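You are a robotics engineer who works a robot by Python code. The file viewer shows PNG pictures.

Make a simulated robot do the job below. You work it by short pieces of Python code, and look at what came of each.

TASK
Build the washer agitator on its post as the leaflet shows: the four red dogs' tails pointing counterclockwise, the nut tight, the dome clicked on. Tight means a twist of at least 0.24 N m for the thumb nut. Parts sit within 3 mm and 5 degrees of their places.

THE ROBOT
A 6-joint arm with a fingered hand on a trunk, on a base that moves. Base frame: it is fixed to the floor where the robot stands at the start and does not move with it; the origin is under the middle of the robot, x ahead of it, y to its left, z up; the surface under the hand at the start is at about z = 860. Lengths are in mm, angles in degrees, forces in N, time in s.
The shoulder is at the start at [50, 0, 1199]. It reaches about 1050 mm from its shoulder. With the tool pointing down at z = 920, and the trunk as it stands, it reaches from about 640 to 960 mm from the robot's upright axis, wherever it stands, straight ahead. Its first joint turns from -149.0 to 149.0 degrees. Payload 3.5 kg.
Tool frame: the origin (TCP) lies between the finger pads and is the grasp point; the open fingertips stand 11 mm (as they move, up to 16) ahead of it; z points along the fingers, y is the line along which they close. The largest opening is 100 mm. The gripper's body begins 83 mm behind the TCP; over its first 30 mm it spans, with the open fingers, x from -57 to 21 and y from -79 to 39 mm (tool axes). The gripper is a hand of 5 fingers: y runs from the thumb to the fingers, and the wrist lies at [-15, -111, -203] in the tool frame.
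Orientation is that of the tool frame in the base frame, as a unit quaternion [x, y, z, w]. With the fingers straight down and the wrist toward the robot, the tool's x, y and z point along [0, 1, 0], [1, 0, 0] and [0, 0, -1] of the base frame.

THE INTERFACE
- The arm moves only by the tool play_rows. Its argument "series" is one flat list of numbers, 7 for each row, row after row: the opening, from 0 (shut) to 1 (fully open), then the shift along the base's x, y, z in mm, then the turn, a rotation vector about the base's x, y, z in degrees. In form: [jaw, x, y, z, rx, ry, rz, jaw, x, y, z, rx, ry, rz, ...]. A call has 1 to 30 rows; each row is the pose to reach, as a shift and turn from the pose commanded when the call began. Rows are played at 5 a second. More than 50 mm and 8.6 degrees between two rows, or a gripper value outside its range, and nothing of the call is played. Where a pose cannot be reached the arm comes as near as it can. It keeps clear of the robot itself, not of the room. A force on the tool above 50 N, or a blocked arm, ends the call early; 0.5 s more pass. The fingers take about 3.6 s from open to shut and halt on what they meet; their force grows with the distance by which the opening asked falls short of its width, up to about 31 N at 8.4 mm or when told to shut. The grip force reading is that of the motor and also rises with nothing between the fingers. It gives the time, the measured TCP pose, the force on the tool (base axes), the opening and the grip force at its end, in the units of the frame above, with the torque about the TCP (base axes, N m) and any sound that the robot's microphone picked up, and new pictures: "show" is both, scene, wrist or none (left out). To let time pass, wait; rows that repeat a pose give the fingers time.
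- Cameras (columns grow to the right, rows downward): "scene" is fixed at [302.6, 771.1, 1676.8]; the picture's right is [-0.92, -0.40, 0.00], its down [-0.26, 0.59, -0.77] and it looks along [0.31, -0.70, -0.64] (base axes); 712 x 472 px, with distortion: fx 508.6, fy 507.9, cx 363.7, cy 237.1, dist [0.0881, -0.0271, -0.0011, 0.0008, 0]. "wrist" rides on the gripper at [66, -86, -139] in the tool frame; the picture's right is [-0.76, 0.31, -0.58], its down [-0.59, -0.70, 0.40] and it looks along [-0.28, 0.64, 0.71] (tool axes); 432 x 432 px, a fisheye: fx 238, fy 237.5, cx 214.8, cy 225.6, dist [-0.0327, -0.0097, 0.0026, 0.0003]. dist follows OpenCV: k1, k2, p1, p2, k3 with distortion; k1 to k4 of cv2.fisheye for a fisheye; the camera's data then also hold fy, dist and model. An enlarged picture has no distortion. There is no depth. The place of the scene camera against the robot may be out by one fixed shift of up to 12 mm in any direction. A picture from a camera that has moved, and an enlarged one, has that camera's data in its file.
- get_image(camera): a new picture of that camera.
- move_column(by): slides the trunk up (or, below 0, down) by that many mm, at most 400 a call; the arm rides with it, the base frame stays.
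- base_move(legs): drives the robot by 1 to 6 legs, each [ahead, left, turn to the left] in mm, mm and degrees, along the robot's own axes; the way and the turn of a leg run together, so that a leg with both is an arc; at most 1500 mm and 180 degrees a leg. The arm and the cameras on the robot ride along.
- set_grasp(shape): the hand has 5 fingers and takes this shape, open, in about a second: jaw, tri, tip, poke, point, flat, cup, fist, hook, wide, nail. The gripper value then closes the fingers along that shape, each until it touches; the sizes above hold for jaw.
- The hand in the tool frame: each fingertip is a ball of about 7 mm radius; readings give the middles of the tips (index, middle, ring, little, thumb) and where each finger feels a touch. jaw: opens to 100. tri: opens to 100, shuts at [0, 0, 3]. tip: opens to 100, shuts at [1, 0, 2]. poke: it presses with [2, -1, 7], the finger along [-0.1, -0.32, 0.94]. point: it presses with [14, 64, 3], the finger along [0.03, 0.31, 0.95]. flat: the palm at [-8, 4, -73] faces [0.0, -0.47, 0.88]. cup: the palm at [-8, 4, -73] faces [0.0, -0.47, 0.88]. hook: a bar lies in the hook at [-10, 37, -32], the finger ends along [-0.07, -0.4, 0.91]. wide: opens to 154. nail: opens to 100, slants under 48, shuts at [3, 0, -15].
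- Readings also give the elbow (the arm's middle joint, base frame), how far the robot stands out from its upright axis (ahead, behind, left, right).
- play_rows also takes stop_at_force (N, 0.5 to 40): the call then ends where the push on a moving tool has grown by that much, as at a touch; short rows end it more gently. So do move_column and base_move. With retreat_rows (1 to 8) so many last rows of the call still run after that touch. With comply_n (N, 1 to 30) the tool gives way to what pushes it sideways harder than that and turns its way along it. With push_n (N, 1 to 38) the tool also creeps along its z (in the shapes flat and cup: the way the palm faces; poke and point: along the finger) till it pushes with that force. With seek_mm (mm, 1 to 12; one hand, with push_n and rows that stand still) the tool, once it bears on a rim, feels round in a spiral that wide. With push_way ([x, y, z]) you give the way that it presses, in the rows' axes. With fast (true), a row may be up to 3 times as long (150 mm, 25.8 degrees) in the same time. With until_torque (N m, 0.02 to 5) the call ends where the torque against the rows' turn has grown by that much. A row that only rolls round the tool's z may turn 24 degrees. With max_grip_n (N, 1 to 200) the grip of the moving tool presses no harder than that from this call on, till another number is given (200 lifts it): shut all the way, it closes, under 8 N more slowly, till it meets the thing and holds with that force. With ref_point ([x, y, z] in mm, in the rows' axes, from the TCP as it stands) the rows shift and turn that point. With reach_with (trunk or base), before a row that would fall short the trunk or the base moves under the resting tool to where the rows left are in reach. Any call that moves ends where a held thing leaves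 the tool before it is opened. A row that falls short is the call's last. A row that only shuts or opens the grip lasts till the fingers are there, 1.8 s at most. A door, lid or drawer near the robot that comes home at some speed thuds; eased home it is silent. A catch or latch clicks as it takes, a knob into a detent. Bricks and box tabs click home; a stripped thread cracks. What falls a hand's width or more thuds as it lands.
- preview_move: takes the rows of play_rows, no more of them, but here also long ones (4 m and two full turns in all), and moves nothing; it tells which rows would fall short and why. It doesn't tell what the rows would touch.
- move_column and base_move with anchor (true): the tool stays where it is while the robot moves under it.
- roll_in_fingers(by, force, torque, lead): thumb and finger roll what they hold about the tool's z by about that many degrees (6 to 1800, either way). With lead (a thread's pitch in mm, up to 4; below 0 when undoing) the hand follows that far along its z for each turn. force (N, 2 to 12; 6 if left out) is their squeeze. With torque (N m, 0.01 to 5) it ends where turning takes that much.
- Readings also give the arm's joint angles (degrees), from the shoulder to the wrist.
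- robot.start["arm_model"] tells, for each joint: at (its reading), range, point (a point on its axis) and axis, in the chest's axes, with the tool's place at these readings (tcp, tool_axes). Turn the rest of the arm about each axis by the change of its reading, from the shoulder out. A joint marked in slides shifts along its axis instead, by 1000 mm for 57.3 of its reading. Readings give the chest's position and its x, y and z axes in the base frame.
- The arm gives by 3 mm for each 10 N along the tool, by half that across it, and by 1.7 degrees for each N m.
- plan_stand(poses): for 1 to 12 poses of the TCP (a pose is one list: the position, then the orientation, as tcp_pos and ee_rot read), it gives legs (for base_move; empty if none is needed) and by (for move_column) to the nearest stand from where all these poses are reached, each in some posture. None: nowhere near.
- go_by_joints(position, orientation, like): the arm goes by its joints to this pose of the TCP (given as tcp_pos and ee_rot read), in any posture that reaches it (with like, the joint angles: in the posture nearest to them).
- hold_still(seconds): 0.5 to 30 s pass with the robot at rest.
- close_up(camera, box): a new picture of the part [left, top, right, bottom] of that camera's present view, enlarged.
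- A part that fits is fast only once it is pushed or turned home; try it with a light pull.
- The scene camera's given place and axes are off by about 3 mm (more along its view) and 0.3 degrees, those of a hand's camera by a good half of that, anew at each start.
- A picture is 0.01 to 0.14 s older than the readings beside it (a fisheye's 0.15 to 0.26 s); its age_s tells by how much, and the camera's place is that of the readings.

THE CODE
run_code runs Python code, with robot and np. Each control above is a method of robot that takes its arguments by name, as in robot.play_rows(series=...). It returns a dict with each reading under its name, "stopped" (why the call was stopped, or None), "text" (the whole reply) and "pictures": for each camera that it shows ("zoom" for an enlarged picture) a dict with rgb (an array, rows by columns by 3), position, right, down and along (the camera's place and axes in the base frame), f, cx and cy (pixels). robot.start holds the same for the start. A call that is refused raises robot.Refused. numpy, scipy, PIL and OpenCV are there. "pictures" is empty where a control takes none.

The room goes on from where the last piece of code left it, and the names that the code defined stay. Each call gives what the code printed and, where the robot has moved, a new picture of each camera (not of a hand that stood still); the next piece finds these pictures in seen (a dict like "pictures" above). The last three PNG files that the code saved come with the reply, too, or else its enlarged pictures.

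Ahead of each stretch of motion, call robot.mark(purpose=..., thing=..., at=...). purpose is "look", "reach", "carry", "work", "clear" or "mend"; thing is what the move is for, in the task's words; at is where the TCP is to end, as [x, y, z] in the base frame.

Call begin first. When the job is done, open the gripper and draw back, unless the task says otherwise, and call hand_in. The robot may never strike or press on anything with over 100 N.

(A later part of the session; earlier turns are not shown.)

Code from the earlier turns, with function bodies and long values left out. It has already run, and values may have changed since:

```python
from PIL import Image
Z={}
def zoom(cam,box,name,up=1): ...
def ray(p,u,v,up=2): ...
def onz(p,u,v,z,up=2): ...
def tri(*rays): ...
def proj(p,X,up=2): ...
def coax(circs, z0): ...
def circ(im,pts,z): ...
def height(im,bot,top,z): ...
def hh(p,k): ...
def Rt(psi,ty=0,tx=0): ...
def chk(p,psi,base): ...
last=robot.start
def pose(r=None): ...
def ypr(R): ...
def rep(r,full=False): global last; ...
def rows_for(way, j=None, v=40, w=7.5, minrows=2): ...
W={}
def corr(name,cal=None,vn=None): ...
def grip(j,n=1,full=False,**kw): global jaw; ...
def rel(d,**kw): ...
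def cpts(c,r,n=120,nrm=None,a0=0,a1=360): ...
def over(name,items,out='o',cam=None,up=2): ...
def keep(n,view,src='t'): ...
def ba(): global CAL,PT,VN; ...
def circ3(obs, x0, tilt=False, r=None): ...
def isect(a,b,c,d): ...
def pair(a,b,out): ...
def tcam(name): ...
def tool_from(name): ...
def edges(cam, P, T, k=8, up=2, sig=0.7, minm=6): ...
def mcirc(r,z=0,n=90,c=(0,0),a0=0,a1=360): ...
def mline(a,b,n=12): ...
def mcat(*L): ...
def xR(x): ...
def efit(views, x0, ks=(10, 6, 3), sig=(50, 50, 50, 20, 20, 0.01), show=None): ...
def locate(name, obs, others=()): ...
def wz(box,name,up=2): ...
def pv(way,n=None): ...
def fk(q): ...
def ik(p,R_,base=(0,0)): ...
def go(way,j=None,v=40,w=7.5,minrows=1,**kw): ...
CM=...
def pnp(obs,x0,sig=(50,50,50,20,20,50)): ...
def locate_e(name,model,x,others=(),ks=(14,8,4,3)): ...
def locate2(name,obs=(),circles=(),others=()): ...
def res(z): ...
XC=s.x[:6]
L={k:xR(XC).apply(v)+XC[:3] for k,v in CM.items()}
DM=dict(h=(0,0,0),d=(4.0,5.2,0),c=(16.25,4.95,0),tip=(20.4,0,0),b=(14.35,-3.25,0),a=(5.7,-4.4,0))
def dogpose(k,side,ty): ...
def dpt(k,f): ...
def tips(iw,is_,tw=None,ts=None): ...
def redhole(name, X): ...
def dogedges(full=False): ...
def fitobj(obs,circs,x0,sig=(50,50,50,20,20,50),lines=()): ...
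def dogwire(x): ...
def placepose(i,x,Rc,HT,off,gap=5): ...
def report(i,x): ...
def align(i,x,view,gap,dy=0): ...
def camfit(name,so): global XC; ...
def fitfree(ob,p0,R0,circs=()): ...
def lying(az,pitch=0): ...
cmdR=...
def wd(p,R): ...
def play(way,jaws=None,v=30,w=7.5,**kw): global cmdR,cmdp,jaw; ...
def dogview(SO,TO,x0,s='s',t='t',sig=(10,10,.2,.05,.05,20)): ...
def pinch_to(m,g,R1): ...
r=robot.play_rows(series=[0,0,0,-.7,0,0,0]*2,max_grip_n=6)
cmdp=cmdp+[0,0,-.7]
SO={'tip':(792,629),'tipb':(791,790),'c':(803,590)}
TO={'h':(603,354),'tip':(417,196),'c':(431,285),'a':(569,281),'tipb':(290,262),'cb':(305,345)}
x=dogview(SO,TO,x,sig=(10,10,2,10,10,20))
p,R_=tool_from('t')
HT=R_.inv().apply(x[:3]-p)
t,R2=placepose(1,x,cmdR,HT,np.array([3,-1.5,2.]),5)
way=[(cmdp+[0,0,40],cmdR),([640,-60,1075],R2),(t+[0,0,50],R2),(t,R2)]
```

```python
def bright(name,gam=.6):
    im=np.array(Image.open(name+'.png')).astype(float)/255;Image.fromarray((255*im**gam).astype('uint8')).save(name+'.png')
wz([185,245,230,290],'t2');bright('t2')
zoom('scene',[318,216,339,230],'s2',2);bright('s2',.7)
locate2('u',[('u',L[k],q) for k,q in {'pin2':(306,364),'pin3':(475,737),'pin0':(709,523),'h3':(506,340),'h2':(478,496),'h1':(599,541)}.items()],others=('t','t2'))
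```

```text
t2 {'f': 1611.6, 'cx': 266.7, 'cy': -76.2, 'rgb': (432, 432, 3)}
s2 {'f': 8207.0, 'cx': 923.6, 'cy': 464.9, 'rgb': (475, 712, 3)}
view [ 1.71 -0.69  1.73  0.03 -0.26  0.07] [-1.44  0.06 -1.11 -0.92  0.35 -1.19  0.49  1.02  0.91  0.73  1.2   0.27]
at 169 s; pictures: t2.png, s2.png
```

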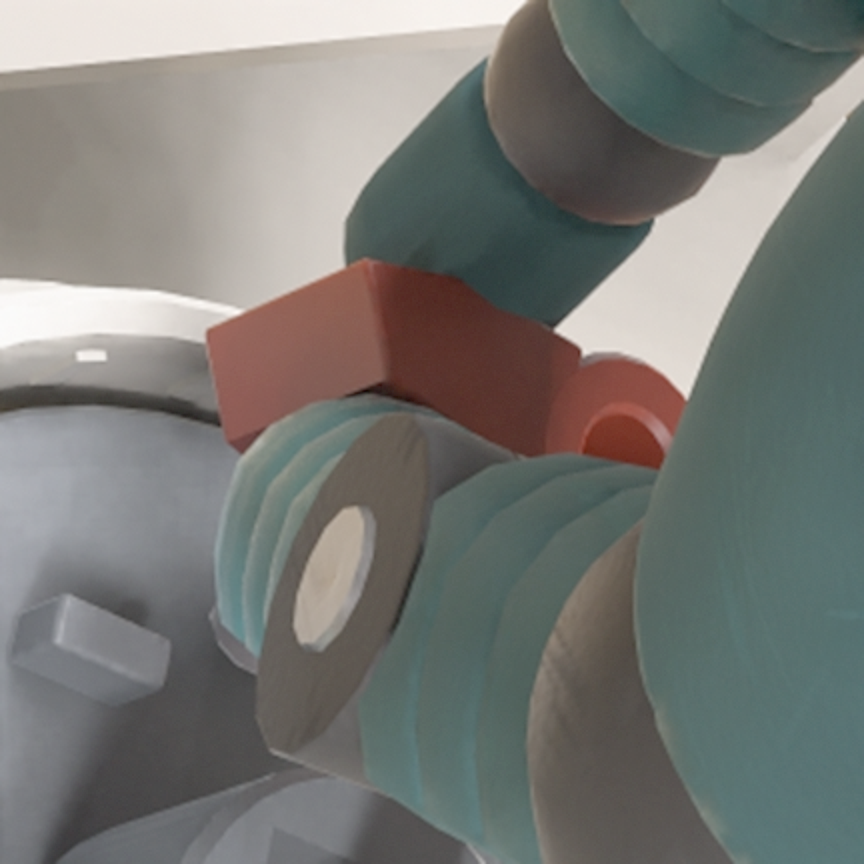

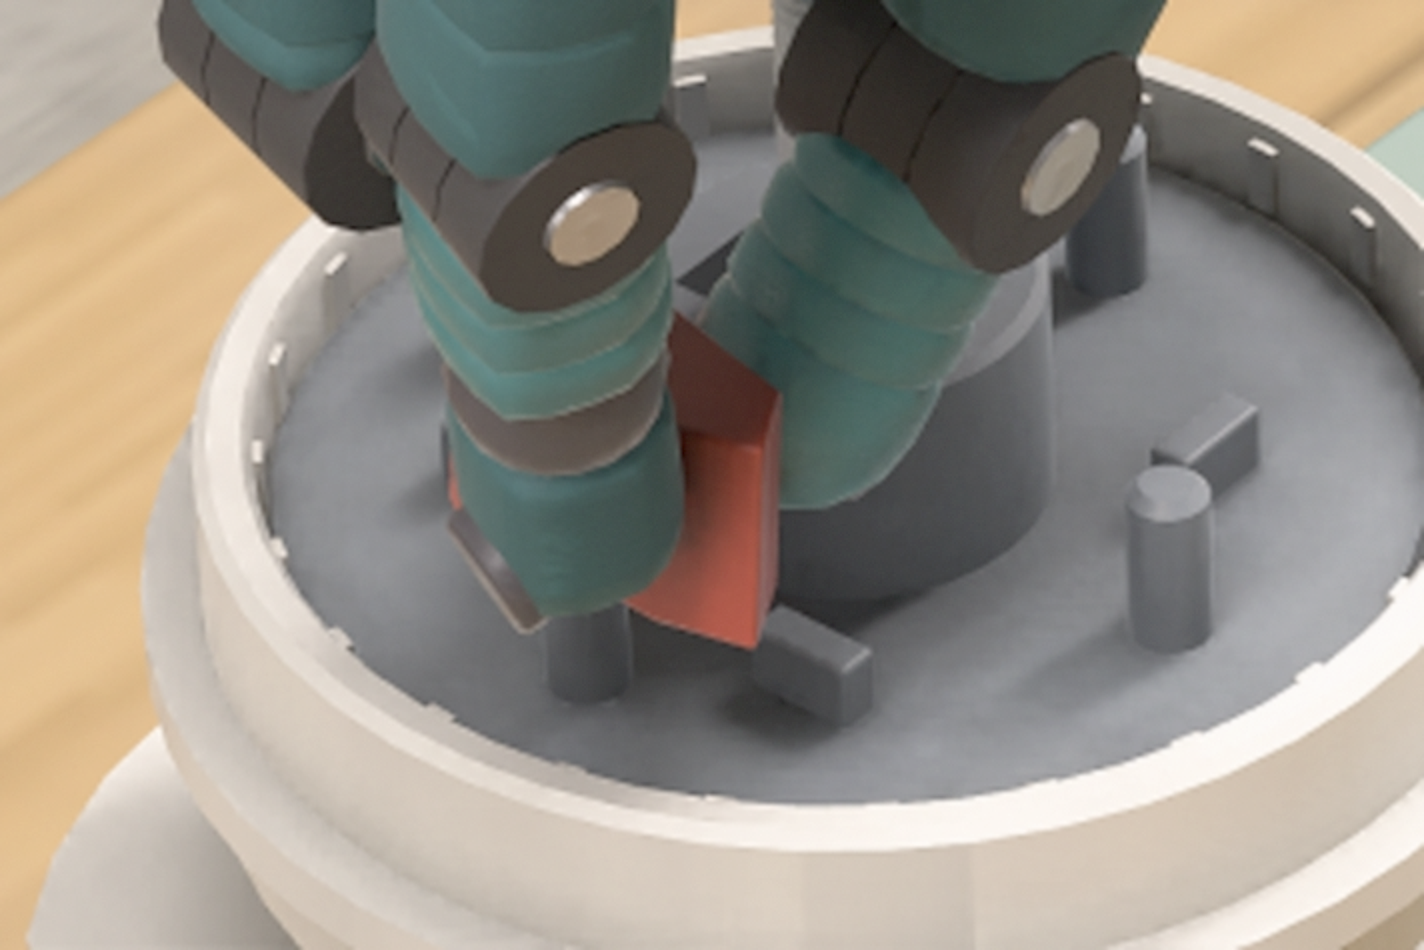

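```python
obs=[('t2',DM[k],q) for k,q in {'tip':(366,258),'c':(388,384),'tipb':(205,332),'cb':(226,440),'a':(580,353)}.items()]+[('s2',DM[k],q) for k,q in {'tip':(762,441),'tipb':(756,649),'c':(780,393),'cb':(776,596)}.items()]
circs=[('t2',(0,0,-.4),3.2,[(583,450),(590,427),(612,414),(640,421),(660,443)])]
x=fitobj(obs,circs,np.r_[L['pin1']+[0,0,21],0,0,153]);report(1,x)
over('t2',dogwire(x),'o');over('s2',dogwire(x)+[np.array([L['pin1']])],'o2')
print(last['fingertips'])
```

```text
fit [ 705.6    47.72 1029.23    4.54   -2.82  156.47] sd [0.07 0.06 0.08 0.25 0.24 0.26] 
res [ -9.9    3.9   -9.04  -2.9   -9.51  -3.75 -10.56   0.77  -5.04  -4.46  -9.87  -5.75 -13.93 -11.19  -7.68 -15.65 -13.87 -16.56   5.95   2.97   0.76
  -2.82  -5.  ]
hole bottom - pin [1.6  2.39 5.17] top [ 0.81  1.12 21.1 ] yaw err 2.928471281775927
[[1.0, 13.0, 3.5], [-8.0, -14.8, -47.8], [-23.0, -19.3, -55.7], [-31.4, -16.3, -63.2], [-0.1, -5.8, 3.7]]
at 169 s; pictures: o.png, o2.png
```

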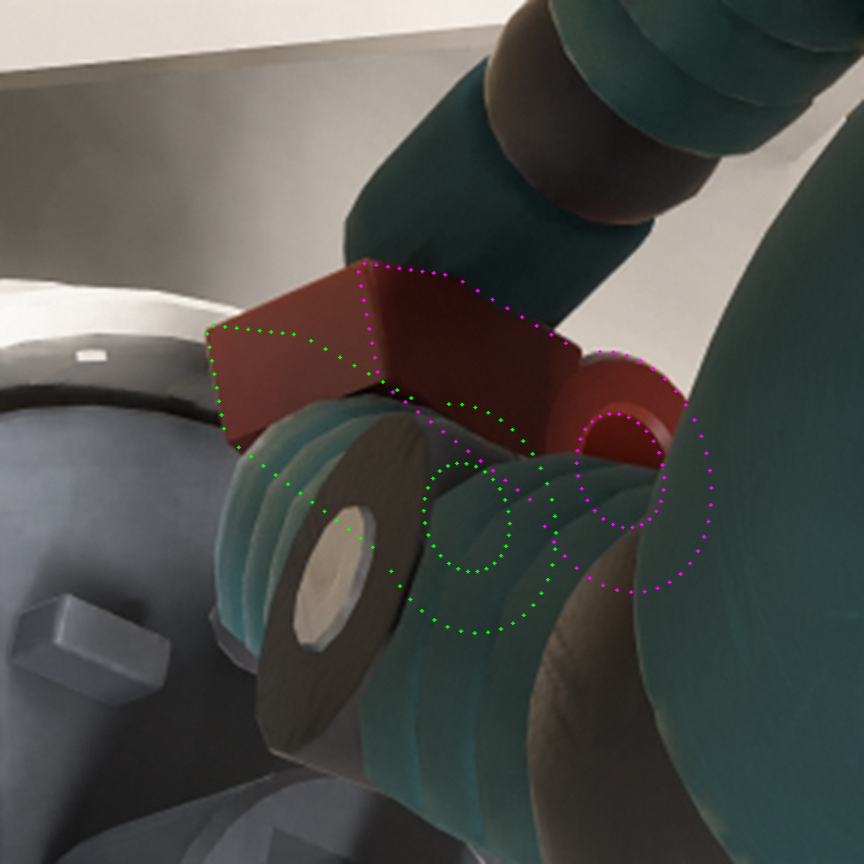

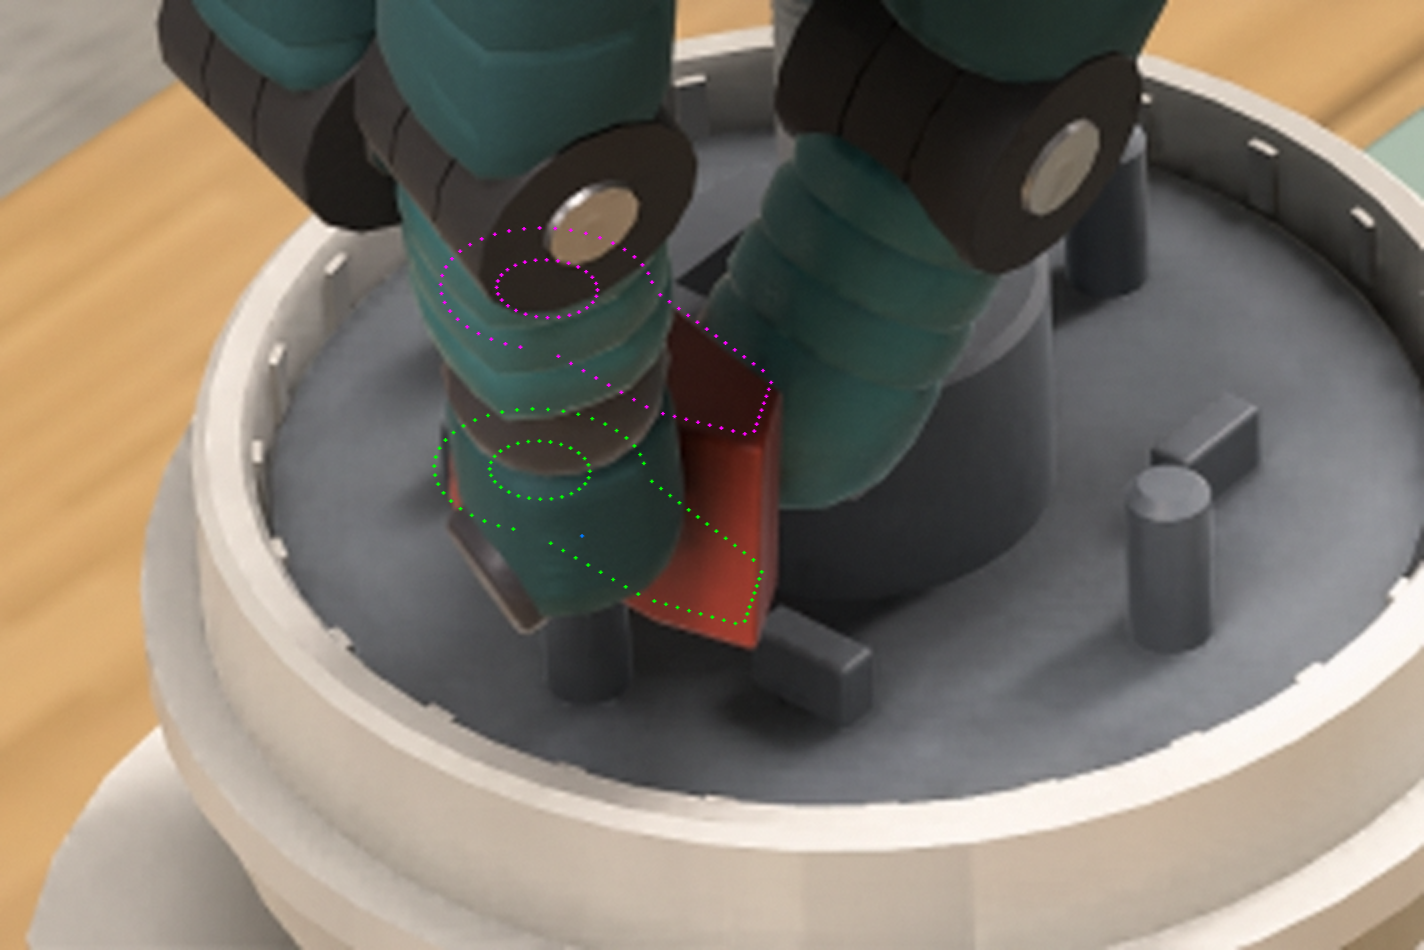

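```python
print([Z[n]['position'] for n in ('t','u','t2')])
wz([140,250,240,350],'u');print(Z['u']['position'])
```

```text
[array([ 582. ,   -6.5, 1154. ]), array([ 582. ,   -6.5, 1154. ]), array([ 582. ,   -6.5, 1154. ])]
u {'f': 850.5, 'cx': 321.4, 'cy': -88.0, 'rgb': (432, 432, 3)}
[ 582.    -6.5 1154. ]
at 169 s; pictures: u.png
```

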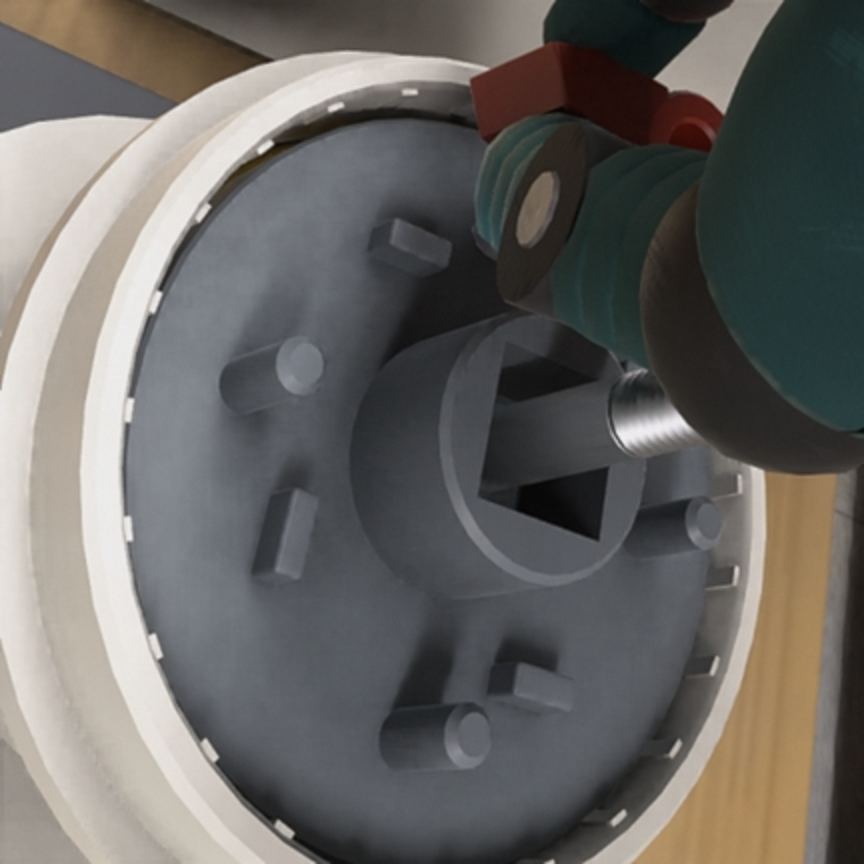

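```python
UO={'pin2':(306,364),'pin3':(475,737),'pin0':(709,523),'h3':(506,340),'h2':(478,496),'h1':(599,541)}
locate2('u',[('u',L[k],q) for k,q in UO.items()],others=('t','t2'))
TO={'tip':(366,258),'c':(388,384),'tipb':(205,332),'cb':(226,440),'a':(580,353)};SO={'tip':(762,441),'tipb':(756,649),'c':(780,393),'cb':(776,596)}
for k in SO: print(k,tri(ray(corr('t2'),*TO[k]),ray(corr('s2'),*SO[k])))
print('pin2',proj(corr('s2'),L['pin2']),tri(ray(corr('u'),306,364),ray(corr('s2'),1168,484)),L['pin2'])
print('block',tri(ray(corr('t2'),66,594),ray(corr('s2'),848,668)))
print('s2' in W,'s' in W,'t2' in W, 'c' in W, 'u' in W,'t' in W)
```

```text
view [ 1.71 -0.69  1.73  0.03 -0.26  0.07] [-1.44  0.06 -1.11 -0.92  0.35 -1.19  0.49  1.02  0.91  0.73  1.2   0.27]
tip (array([ 686.5 ,   55.98, 1029.2 ]), [array([-0.49,  0.06, -0.36]), array([ 0.49, -0.06,  0.36])])
tipb (array([ 687.36,   56.96, 1013.  ]), [array([-0.7 ,  0.06, -0.48]), array([ 0.7 , -0.06,  0.48])])
c (array([ 688.59,   49.67, 1028.02]), [array([-0.62,  0.08, -0.47]), array([ 0.62, -0.08,  0.47])])
cb (array([ 689.06,   51.01, 1012.51]), [array([-0.81,  0.08, -0.57]), array([ 0.81, -0.08,  0.57])])
pin2 [[1168.38  484.57]] (array([ 672.61,   26.28, 1008.22]), [array([-0.06,  0.  , -0.03]), array([ 0.06, -0.  ,  0.03])]) [ 672.61   26.31 1008.07]
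block (array([ 686.93,   44.4 , 1001.55]), [array([-0.05,  0.  , -0.03]), array([ 0.05, -0.  ,  0.03])])
False False True False True True
at 169 s; pictures: none, as the robot has not moved
```

```python
rep(robot.hold_still(seconds=.5));print(last['fingertips'])
def look3(sbox=[318,216,339,230]):
    wz([140,250,240,350],'u');wz([185,245,230,290],'t2');bright('t2');zoom('scene',sbox,'s2',2);bright('s2',.7)
look3()
```

```text
t 169.1 p [ 691.8   47.1 1025.4] ypr [66.   -5.05 -3.29] F [ 0.2 -0.5  0.5] T [0.01 0.02 0.01] w 13.1 g 5.8 stop None {'mean force': [0.48, 0.26, -0.16], 'touch': [[-0.3, 7.5, 2.8], None, None, None, [-0.5, -0.4, 3.6]]}
[[1.0, 13.0, 3.5], [-8.0, -14.8, -47.8], [-23.0, -19.3, -55.7], [-31.4, -16.3, -63.2], [-0.1, -5.8, 3.7]]
u {'f': 850.5, 'cx': 321.4, 'cy': -88.0, 'rgb': (432, 432, 3)}
t2 {'f': 1611.6, 'cx': 266.7, 'cy': -76.2, 'rgb': (432, 432, 3)}
s2 {'f': 8207.0, 'cx': 923.6, 'cy': 464.9, 'rgb': (475, 712, 3)}
at 169 s; pictures: scene, wrist, u.png, t2.png, s2.png
```

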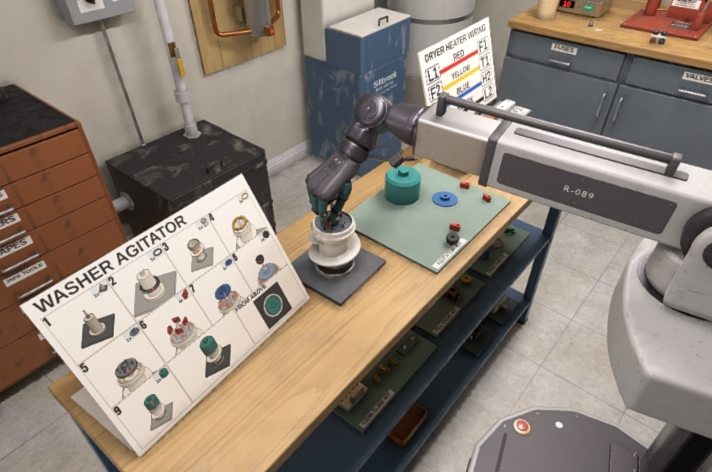

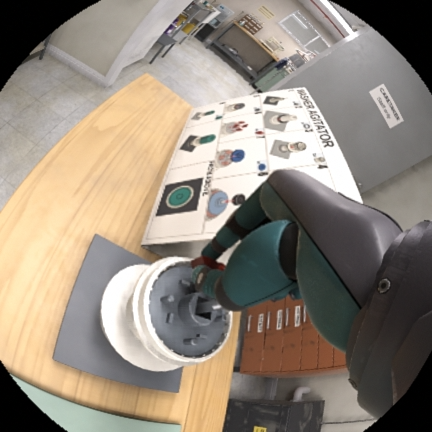

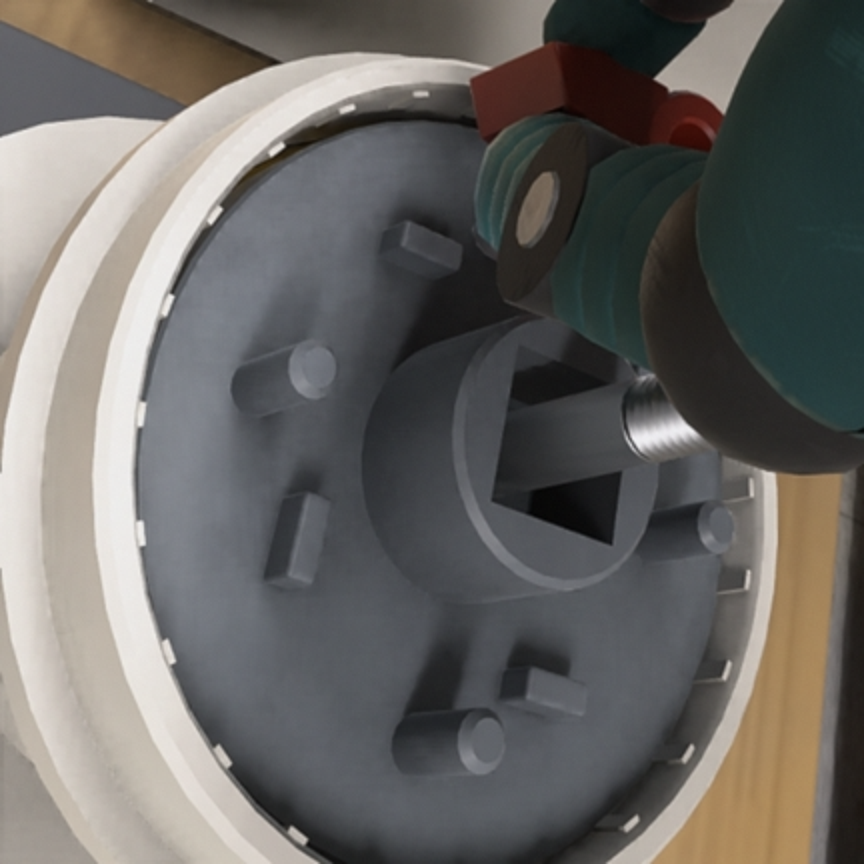

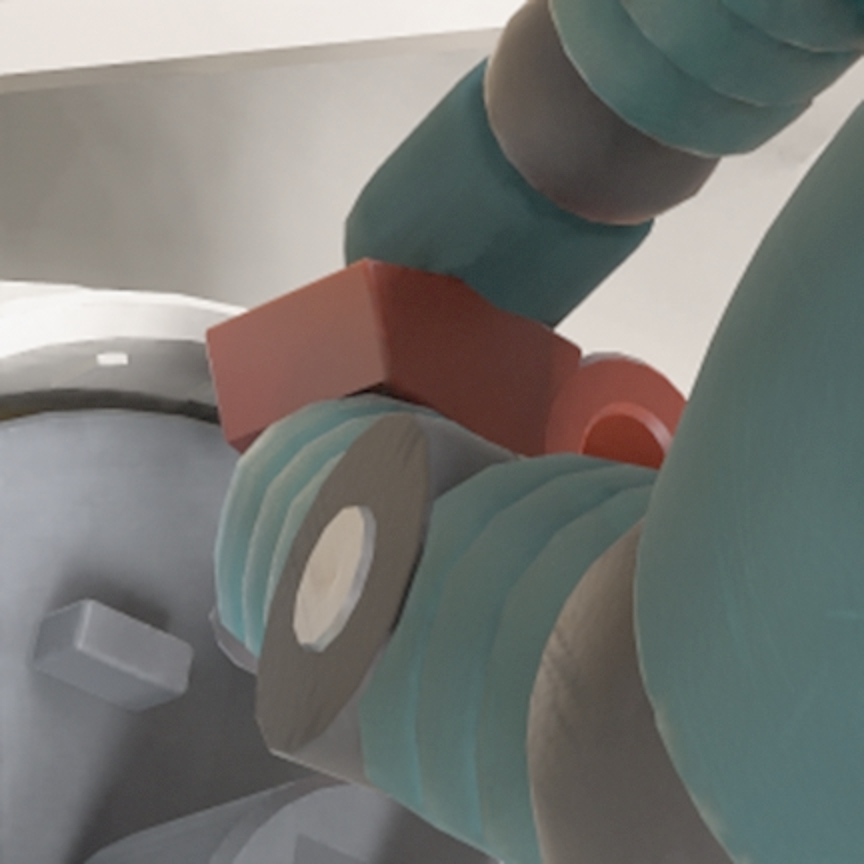

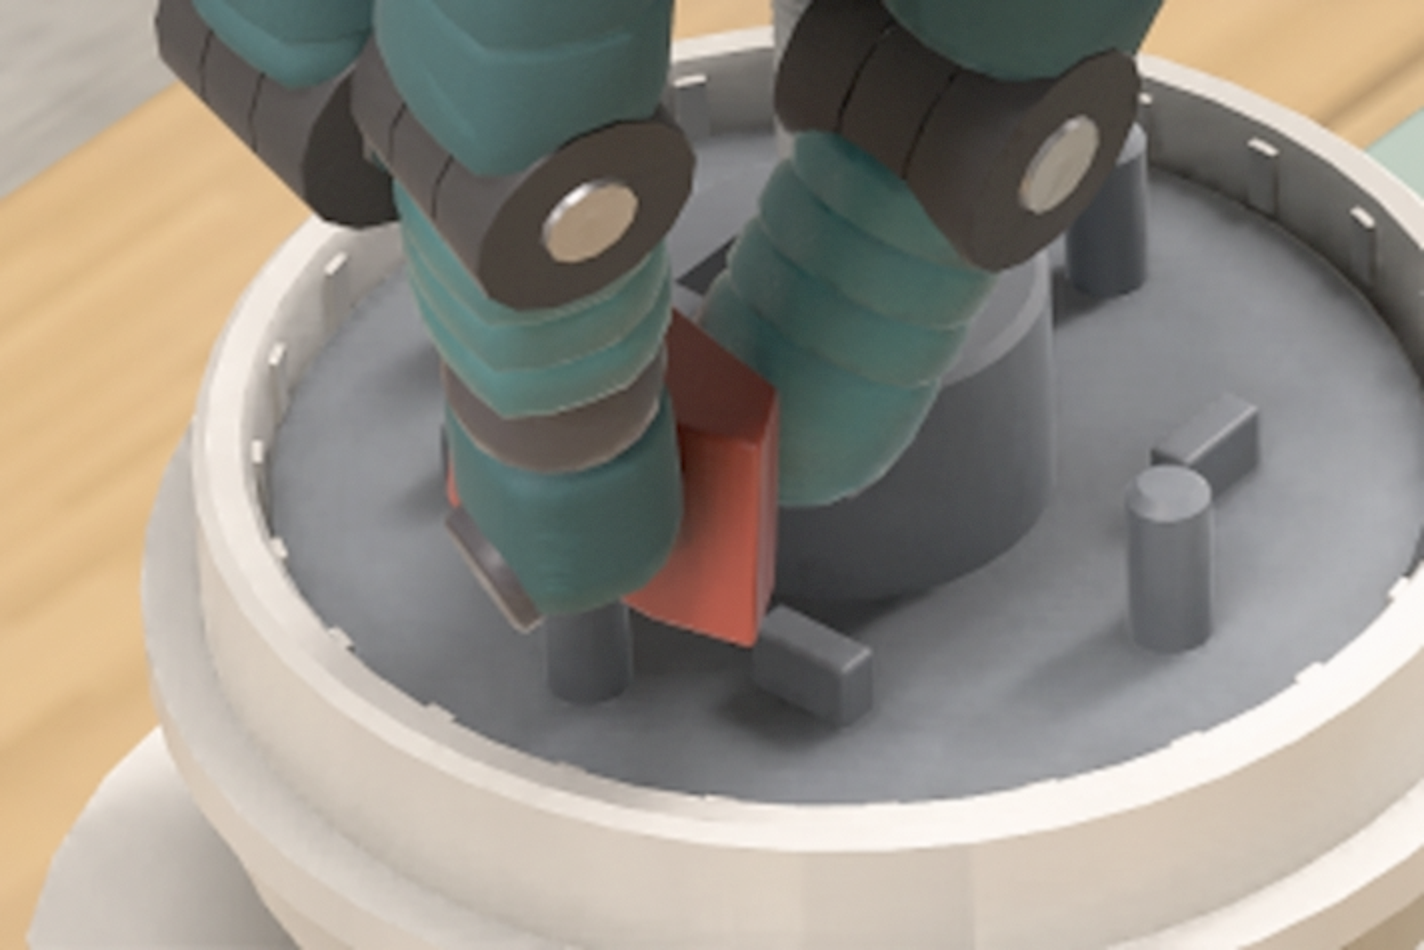

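```python
UO={'pin2':(318,368),'pin3':(487,742),'pin0':(722,527),'h3':(519,344),'h2':(491,500),'h1':(613,546)}
locate2('u',[('u',L[k],q) for k,q in UO.items()],others=('t2',))
SO={'tip':(760,438),'tipb':(754,647),'c':(777,390),'cb':(773,594)}
obs=[('t2',DM[k],q) for k,q in TO.items()]+[('s2',DM[k],q) for k,q in SO.items()]
x=fitobj(obs,circs+[('s2',(0,0,-15.6),6.75,[(447,496)])],x);report(1,x)
for k in SO: print(k,tri(ray(corr('t2'),*TO[k]),ray(corr('s2'),*SO[k]))[0])
over('t2',dogwire(x),'o');over('s2',dogwire(x)+[np.array([L['pin1']])],'o2')
print(tool_from('u')[0]-cmdp)
al=align(1,x,'u',2);print(al[0],ypr(al[1]))
```

```text
view [ 1.36 -0.2   0.63 -0.   -0.14  0.15] [-0.97 -0.17 -0.   -0.52 -0.04 -0.98  0.1   0.69  0.86  1.14  0.2  -0.21]
fit [ 704.96   48.   1028.54    4.48   -1.83  156.49] sd [0.06 0.06 0.08 0.24 0.24 0.23] 
res [ 0.43  3.95  1.08 -2.32 -3.82 -4.18 -5.08  0.89  2.97 -2.92 -0.21  7.   -0.37  1.61  2.95 -2.65  0.64 -3.53 -2.16 -4.31 -2.09 -0.27  0.13  2.52]
hole bottom - pin [0.68 2.65 4.46] top [ 0.17  1.4  20.41] yaw err 2.955028811027404
tip [ 685.97   56.14 1029.02]
tipb [ 686.81   57.14 1012.81]
c [ 688.1    49.87 1027.81]
cb [ 688.56   51.22 1012.3 ]
[3.85 0.6  0.68]
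shift [-0.23 -1.03 -2.07] rot [-4.43  1.94 -2.95]
[ 689.47   44.03 1024.65] [63.19 -5.45  1.32]
at 169 s; pictures: o.png, o2.png
```

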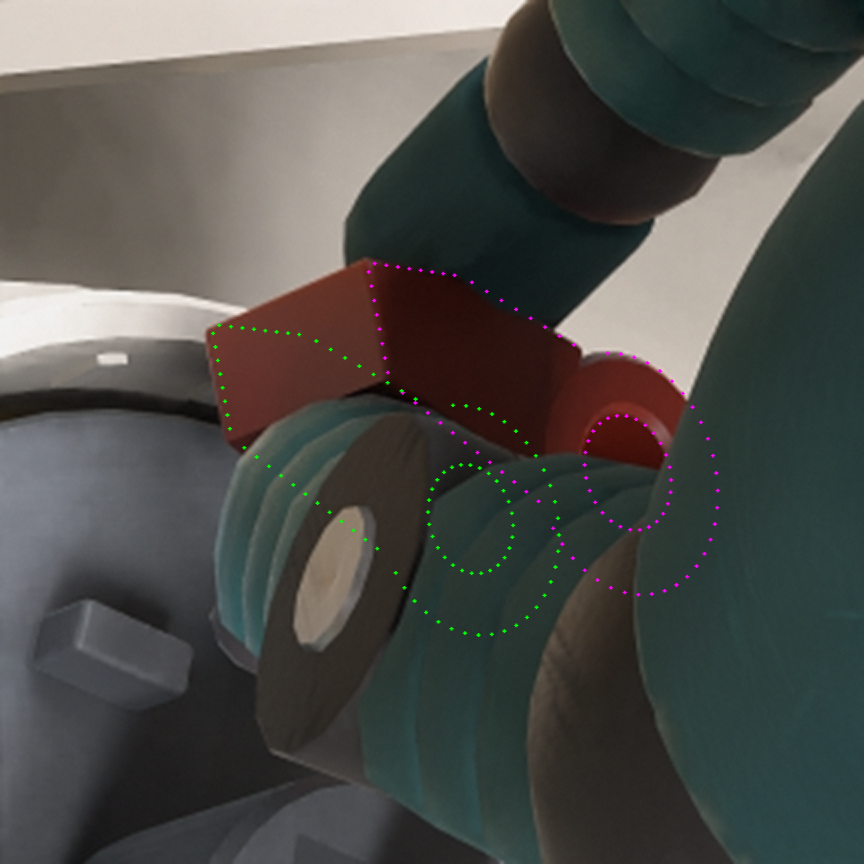

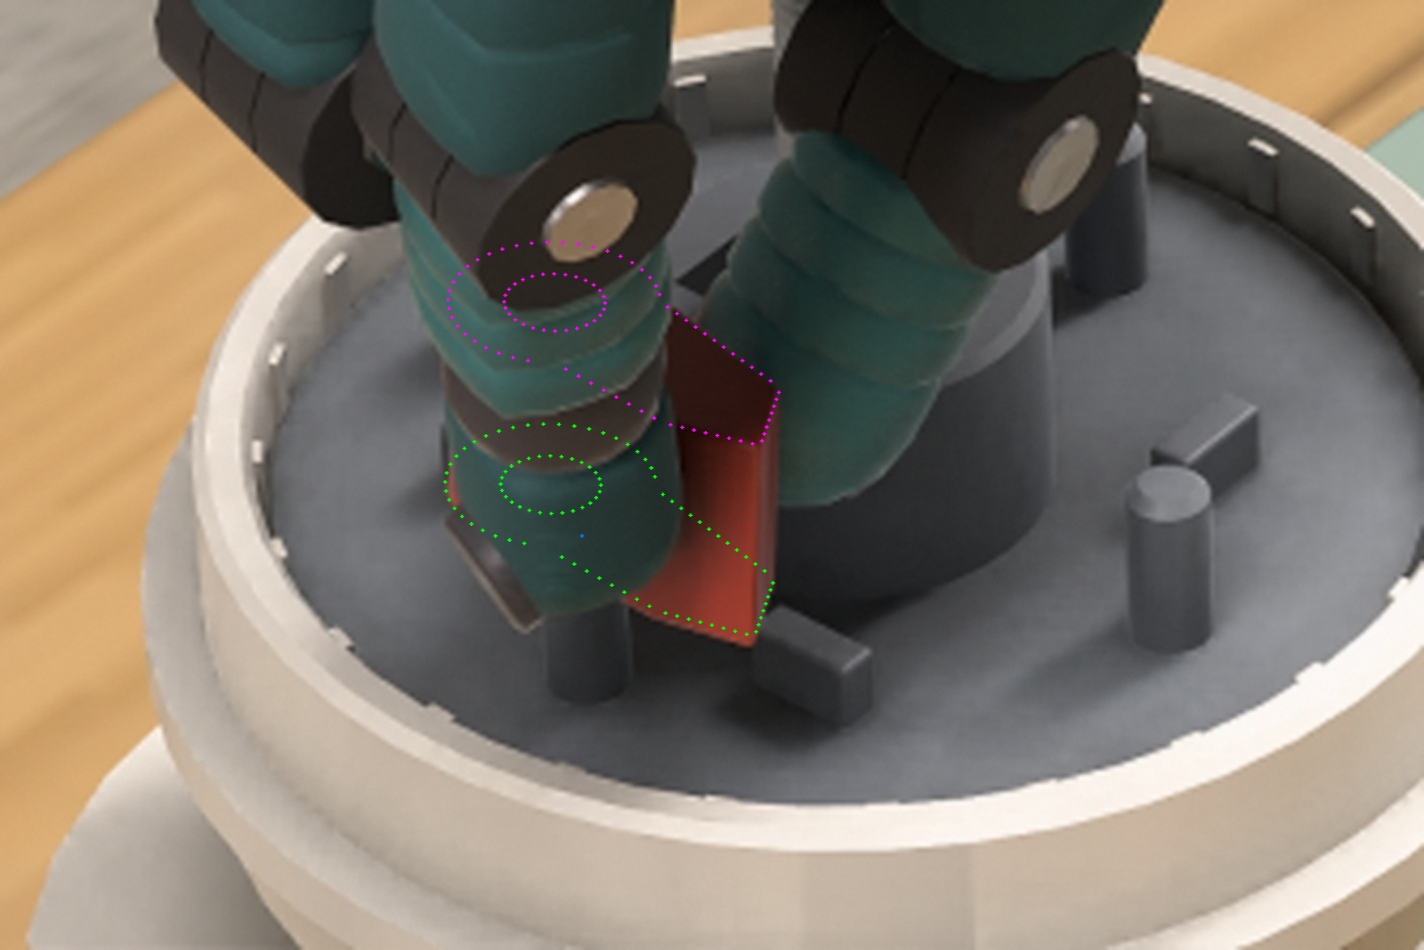

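```python
robot.mark(purpose='carry',thing='red dog',at=(al[0]-[0,0,9]).tolist())
go(al,minrows=3);look3()
```

```text
t 169.8 p [ 691.    45.4 1023.1] ypr [63.42 -5.27  1.34] F [-0.2  0.1  0.2] T [ 0.01 -0.01  0.  ] w 13.2 g 6.3 stop None {'mean force': [-0.28, -0.41, -0.47], 'touch': [[0.1, 8.0, 3.0], None, None, None, [-0.2, -0.1, 3.8]], "joints allow a turn about the tool's z of": [180.0, -70.0]}
u {'f': 850.5, 'cx': 321.4, 'cy': -88.0, 'rgb': (432, 432, 3)}
t2 {'f': 1611.6, 'cx': 266.7, 'cy': -76.2, 'rgb': (432, 432, 3)}
s2 {'f': 8207.0, 'cx': 923.6, 'cy': 464.9, 'rgb': (475, 712, 3)}
at 170 s; pictures: scene, wrist, u.png, t2.png, s2.png
```

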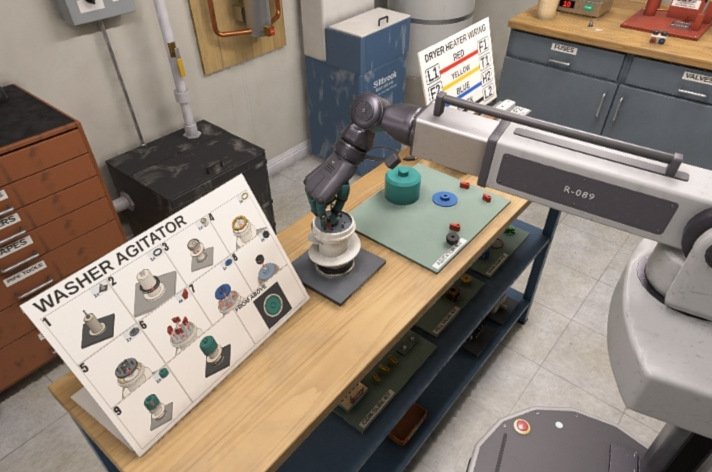

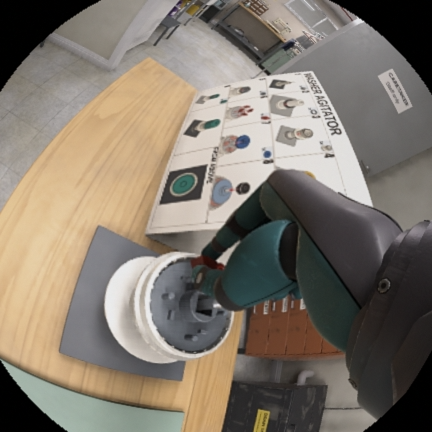

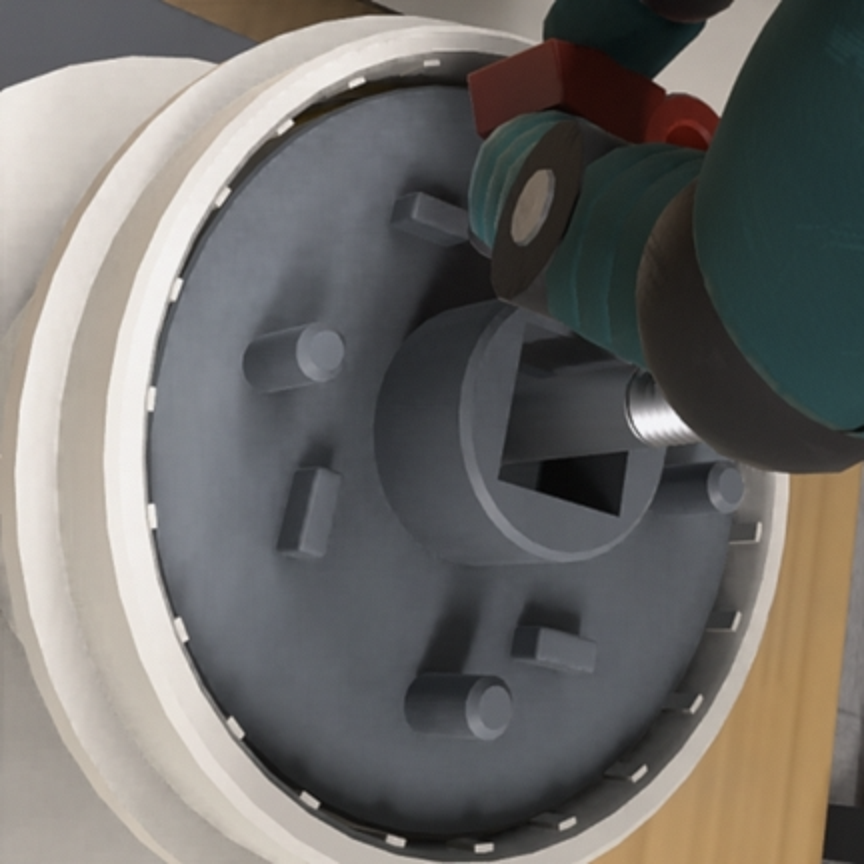

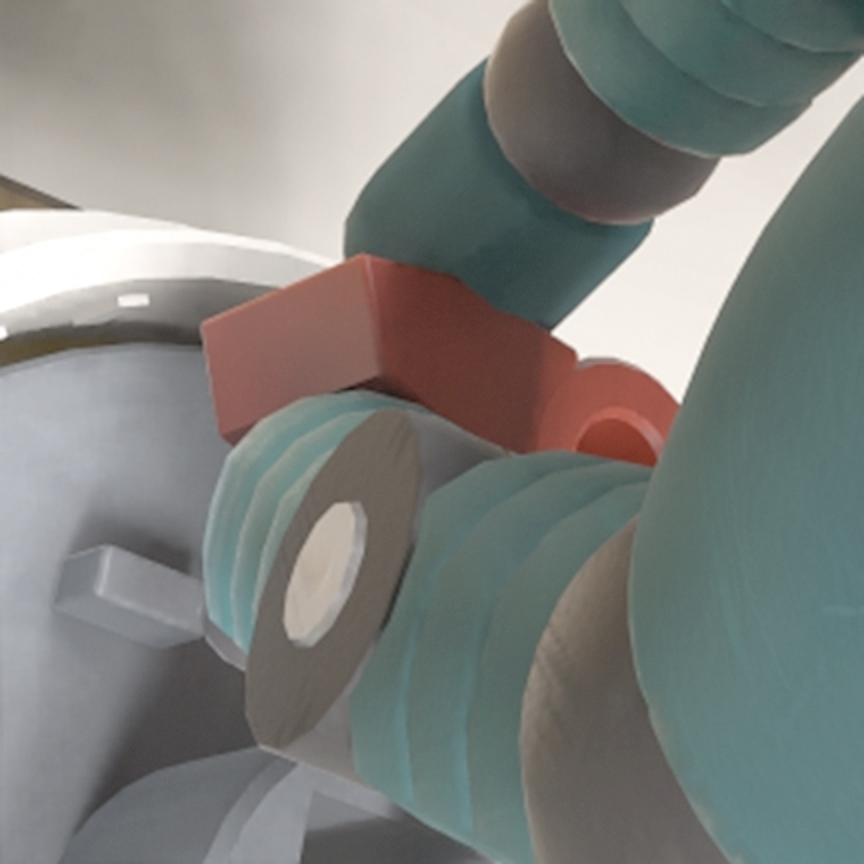

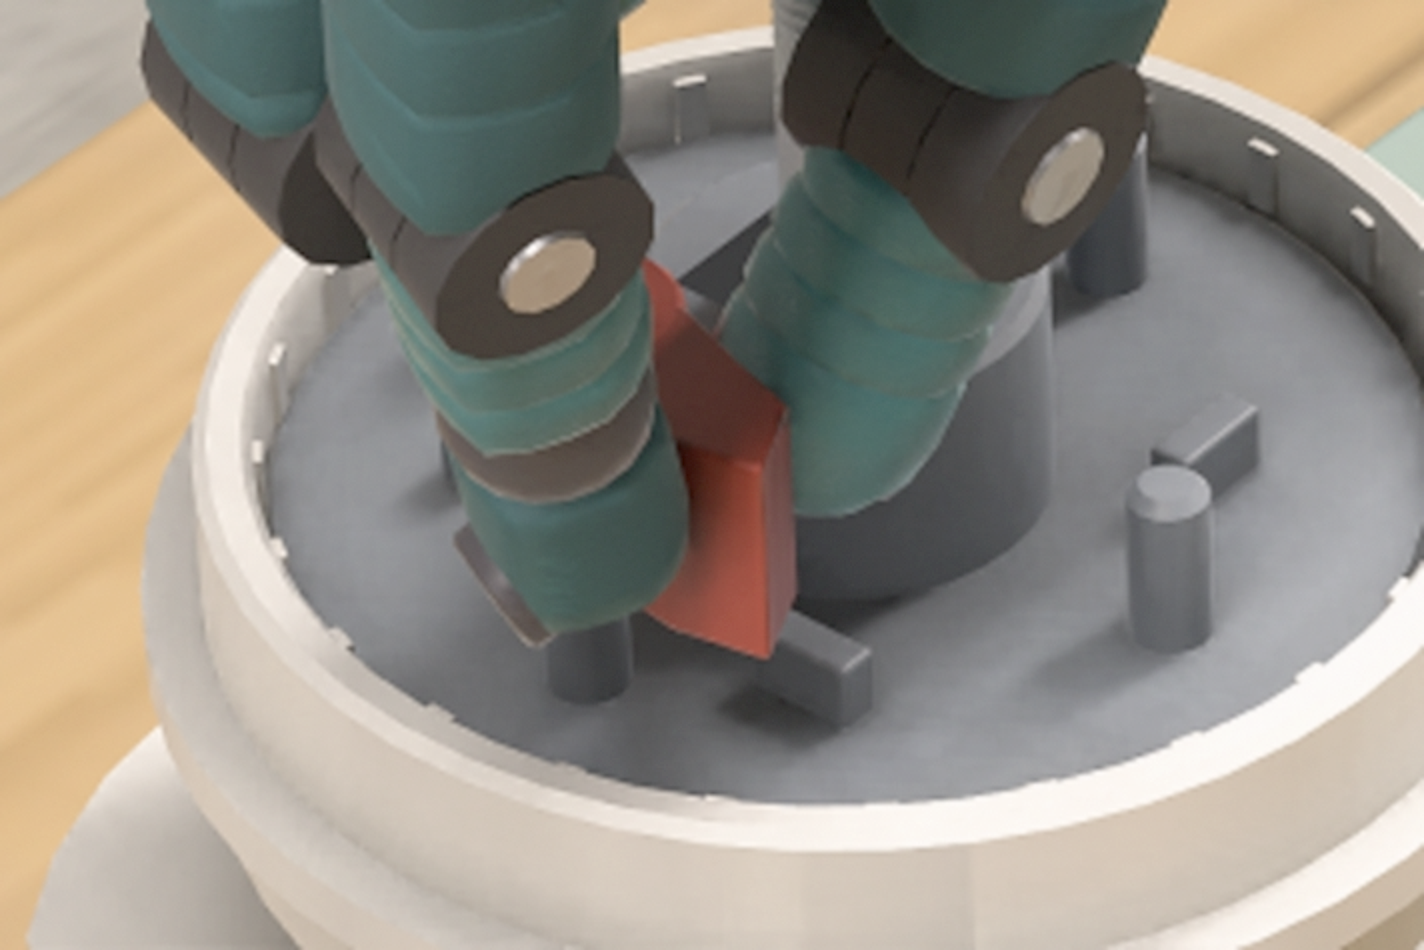

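```python
def dogfit(i,UO,TO,SO,hole=(),extra=(),x0=None):
    locate2('u',[('u',L[k],q) for k,q in UO.items()],others=('t2',))
    obs=[('t2',DM[k],q) for k,q in TO.items()]+[('s2',DM[k],q) for k,q in SO.items()]
    cs=([('t2',(0,0,-.4),3.2,hole)] if hole else [])+list(extra)
    x=fitobj(obs,cs,np.r_[L['pin%d'%i]+[0,0,18],0,0,XC[5]+90*i+76.3]);report(i,x);print('OFF',tool_from('u')[0]-cmdp);return x
x=dogfit(1,{'pin2':(326,350),'pin3':(494,709),'pin0':(731,487),'h3':(525,323),'h2':(499,478),'h1':(620,517)},
 {'tip':(362,253),'c':(383,377),'tipb':(200,325),'cb':(220,434),'a':(576,355)},{'tip':(762,462),'tipb':(770,659),'c':(785,407),'cb':(796,603),'d':(686,311)},[(577,450),(586,430),(606,419),(632,425),(652,448)])
```

```text
view [ 1.29 -0.96  0.66 -0.01 -0.13  0.14] [-1.03  1.04  0.23 -0.72 -0.22 -0.73  1.88 -0.8  -0.5   1.39 -0.17 -0.23]
fit [ 704.62   45.87 1026.64    0.22   -0.74  151.61] sd [0.05 0.05 0.07 0.24 0.22 0.22] 
res [-1.99  2.44 -4.28 -1.55 -2.94 -4.03 -7.04  0.3   0.92 -1.67 -2.75  2.69 -4.33  0.02  2.86 -4.31 -2.03 -6.27 -7.08 -4.55  0.37 -1.21 -1.3  -1.43
 -0.44]
hole bottom - pin [ 0.04 -0.67  2.51] top [-0.17 -0.73 18.51] yaw err -1.9307246978384
OFF [4.33 0.33 1.35]
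at 170 s; pictures: none, as the robot has not moved
```

```python
go([(cmdp+[0,.5,-2],cmdR),(cmdp+[0,.6,-9.3],cmdR)],v=1.6,stop_at_force=2);look3();print(last['fingertips'])
```

```text
t 172.4 p [ 690.    44.3 1015.7] ypr [63.54 -5.27  1.35] F [-0.4  0.9  1.1] T [0.02 0.   0.03] w 13.2 g 6.3 stop None {'touch': [[0.5, 9.4, 2.6], None, None, None, [0.7, 0.1, 2.7]], "joints allow a turn about the tool's z of": [190.0, -70.0]}
u {'f': 850.5, 'cx': 321.4, 'cy': -88.0, 'rgb': (432, 432, 3)}
t2 {'f': 1611.6, 'cx': 266.7, 'cy': -76.2, 'rgb': (432, 432, 3)}
s2 {'f': 8207.0, 'cx': 923.6, 'cy': 464.9, 'rgb': (475, 712, 3)}
[[1.0, 13.0, 3.5], [-7.7, -15.5, -49.3], [-23.0, -19.3, -55.7], [-31.4, -16.3, -63.2], [0.6, -6.0, 2.9]]
at 172 s; pictures: scene, wrist, u.png, t2.png, s2.png
```

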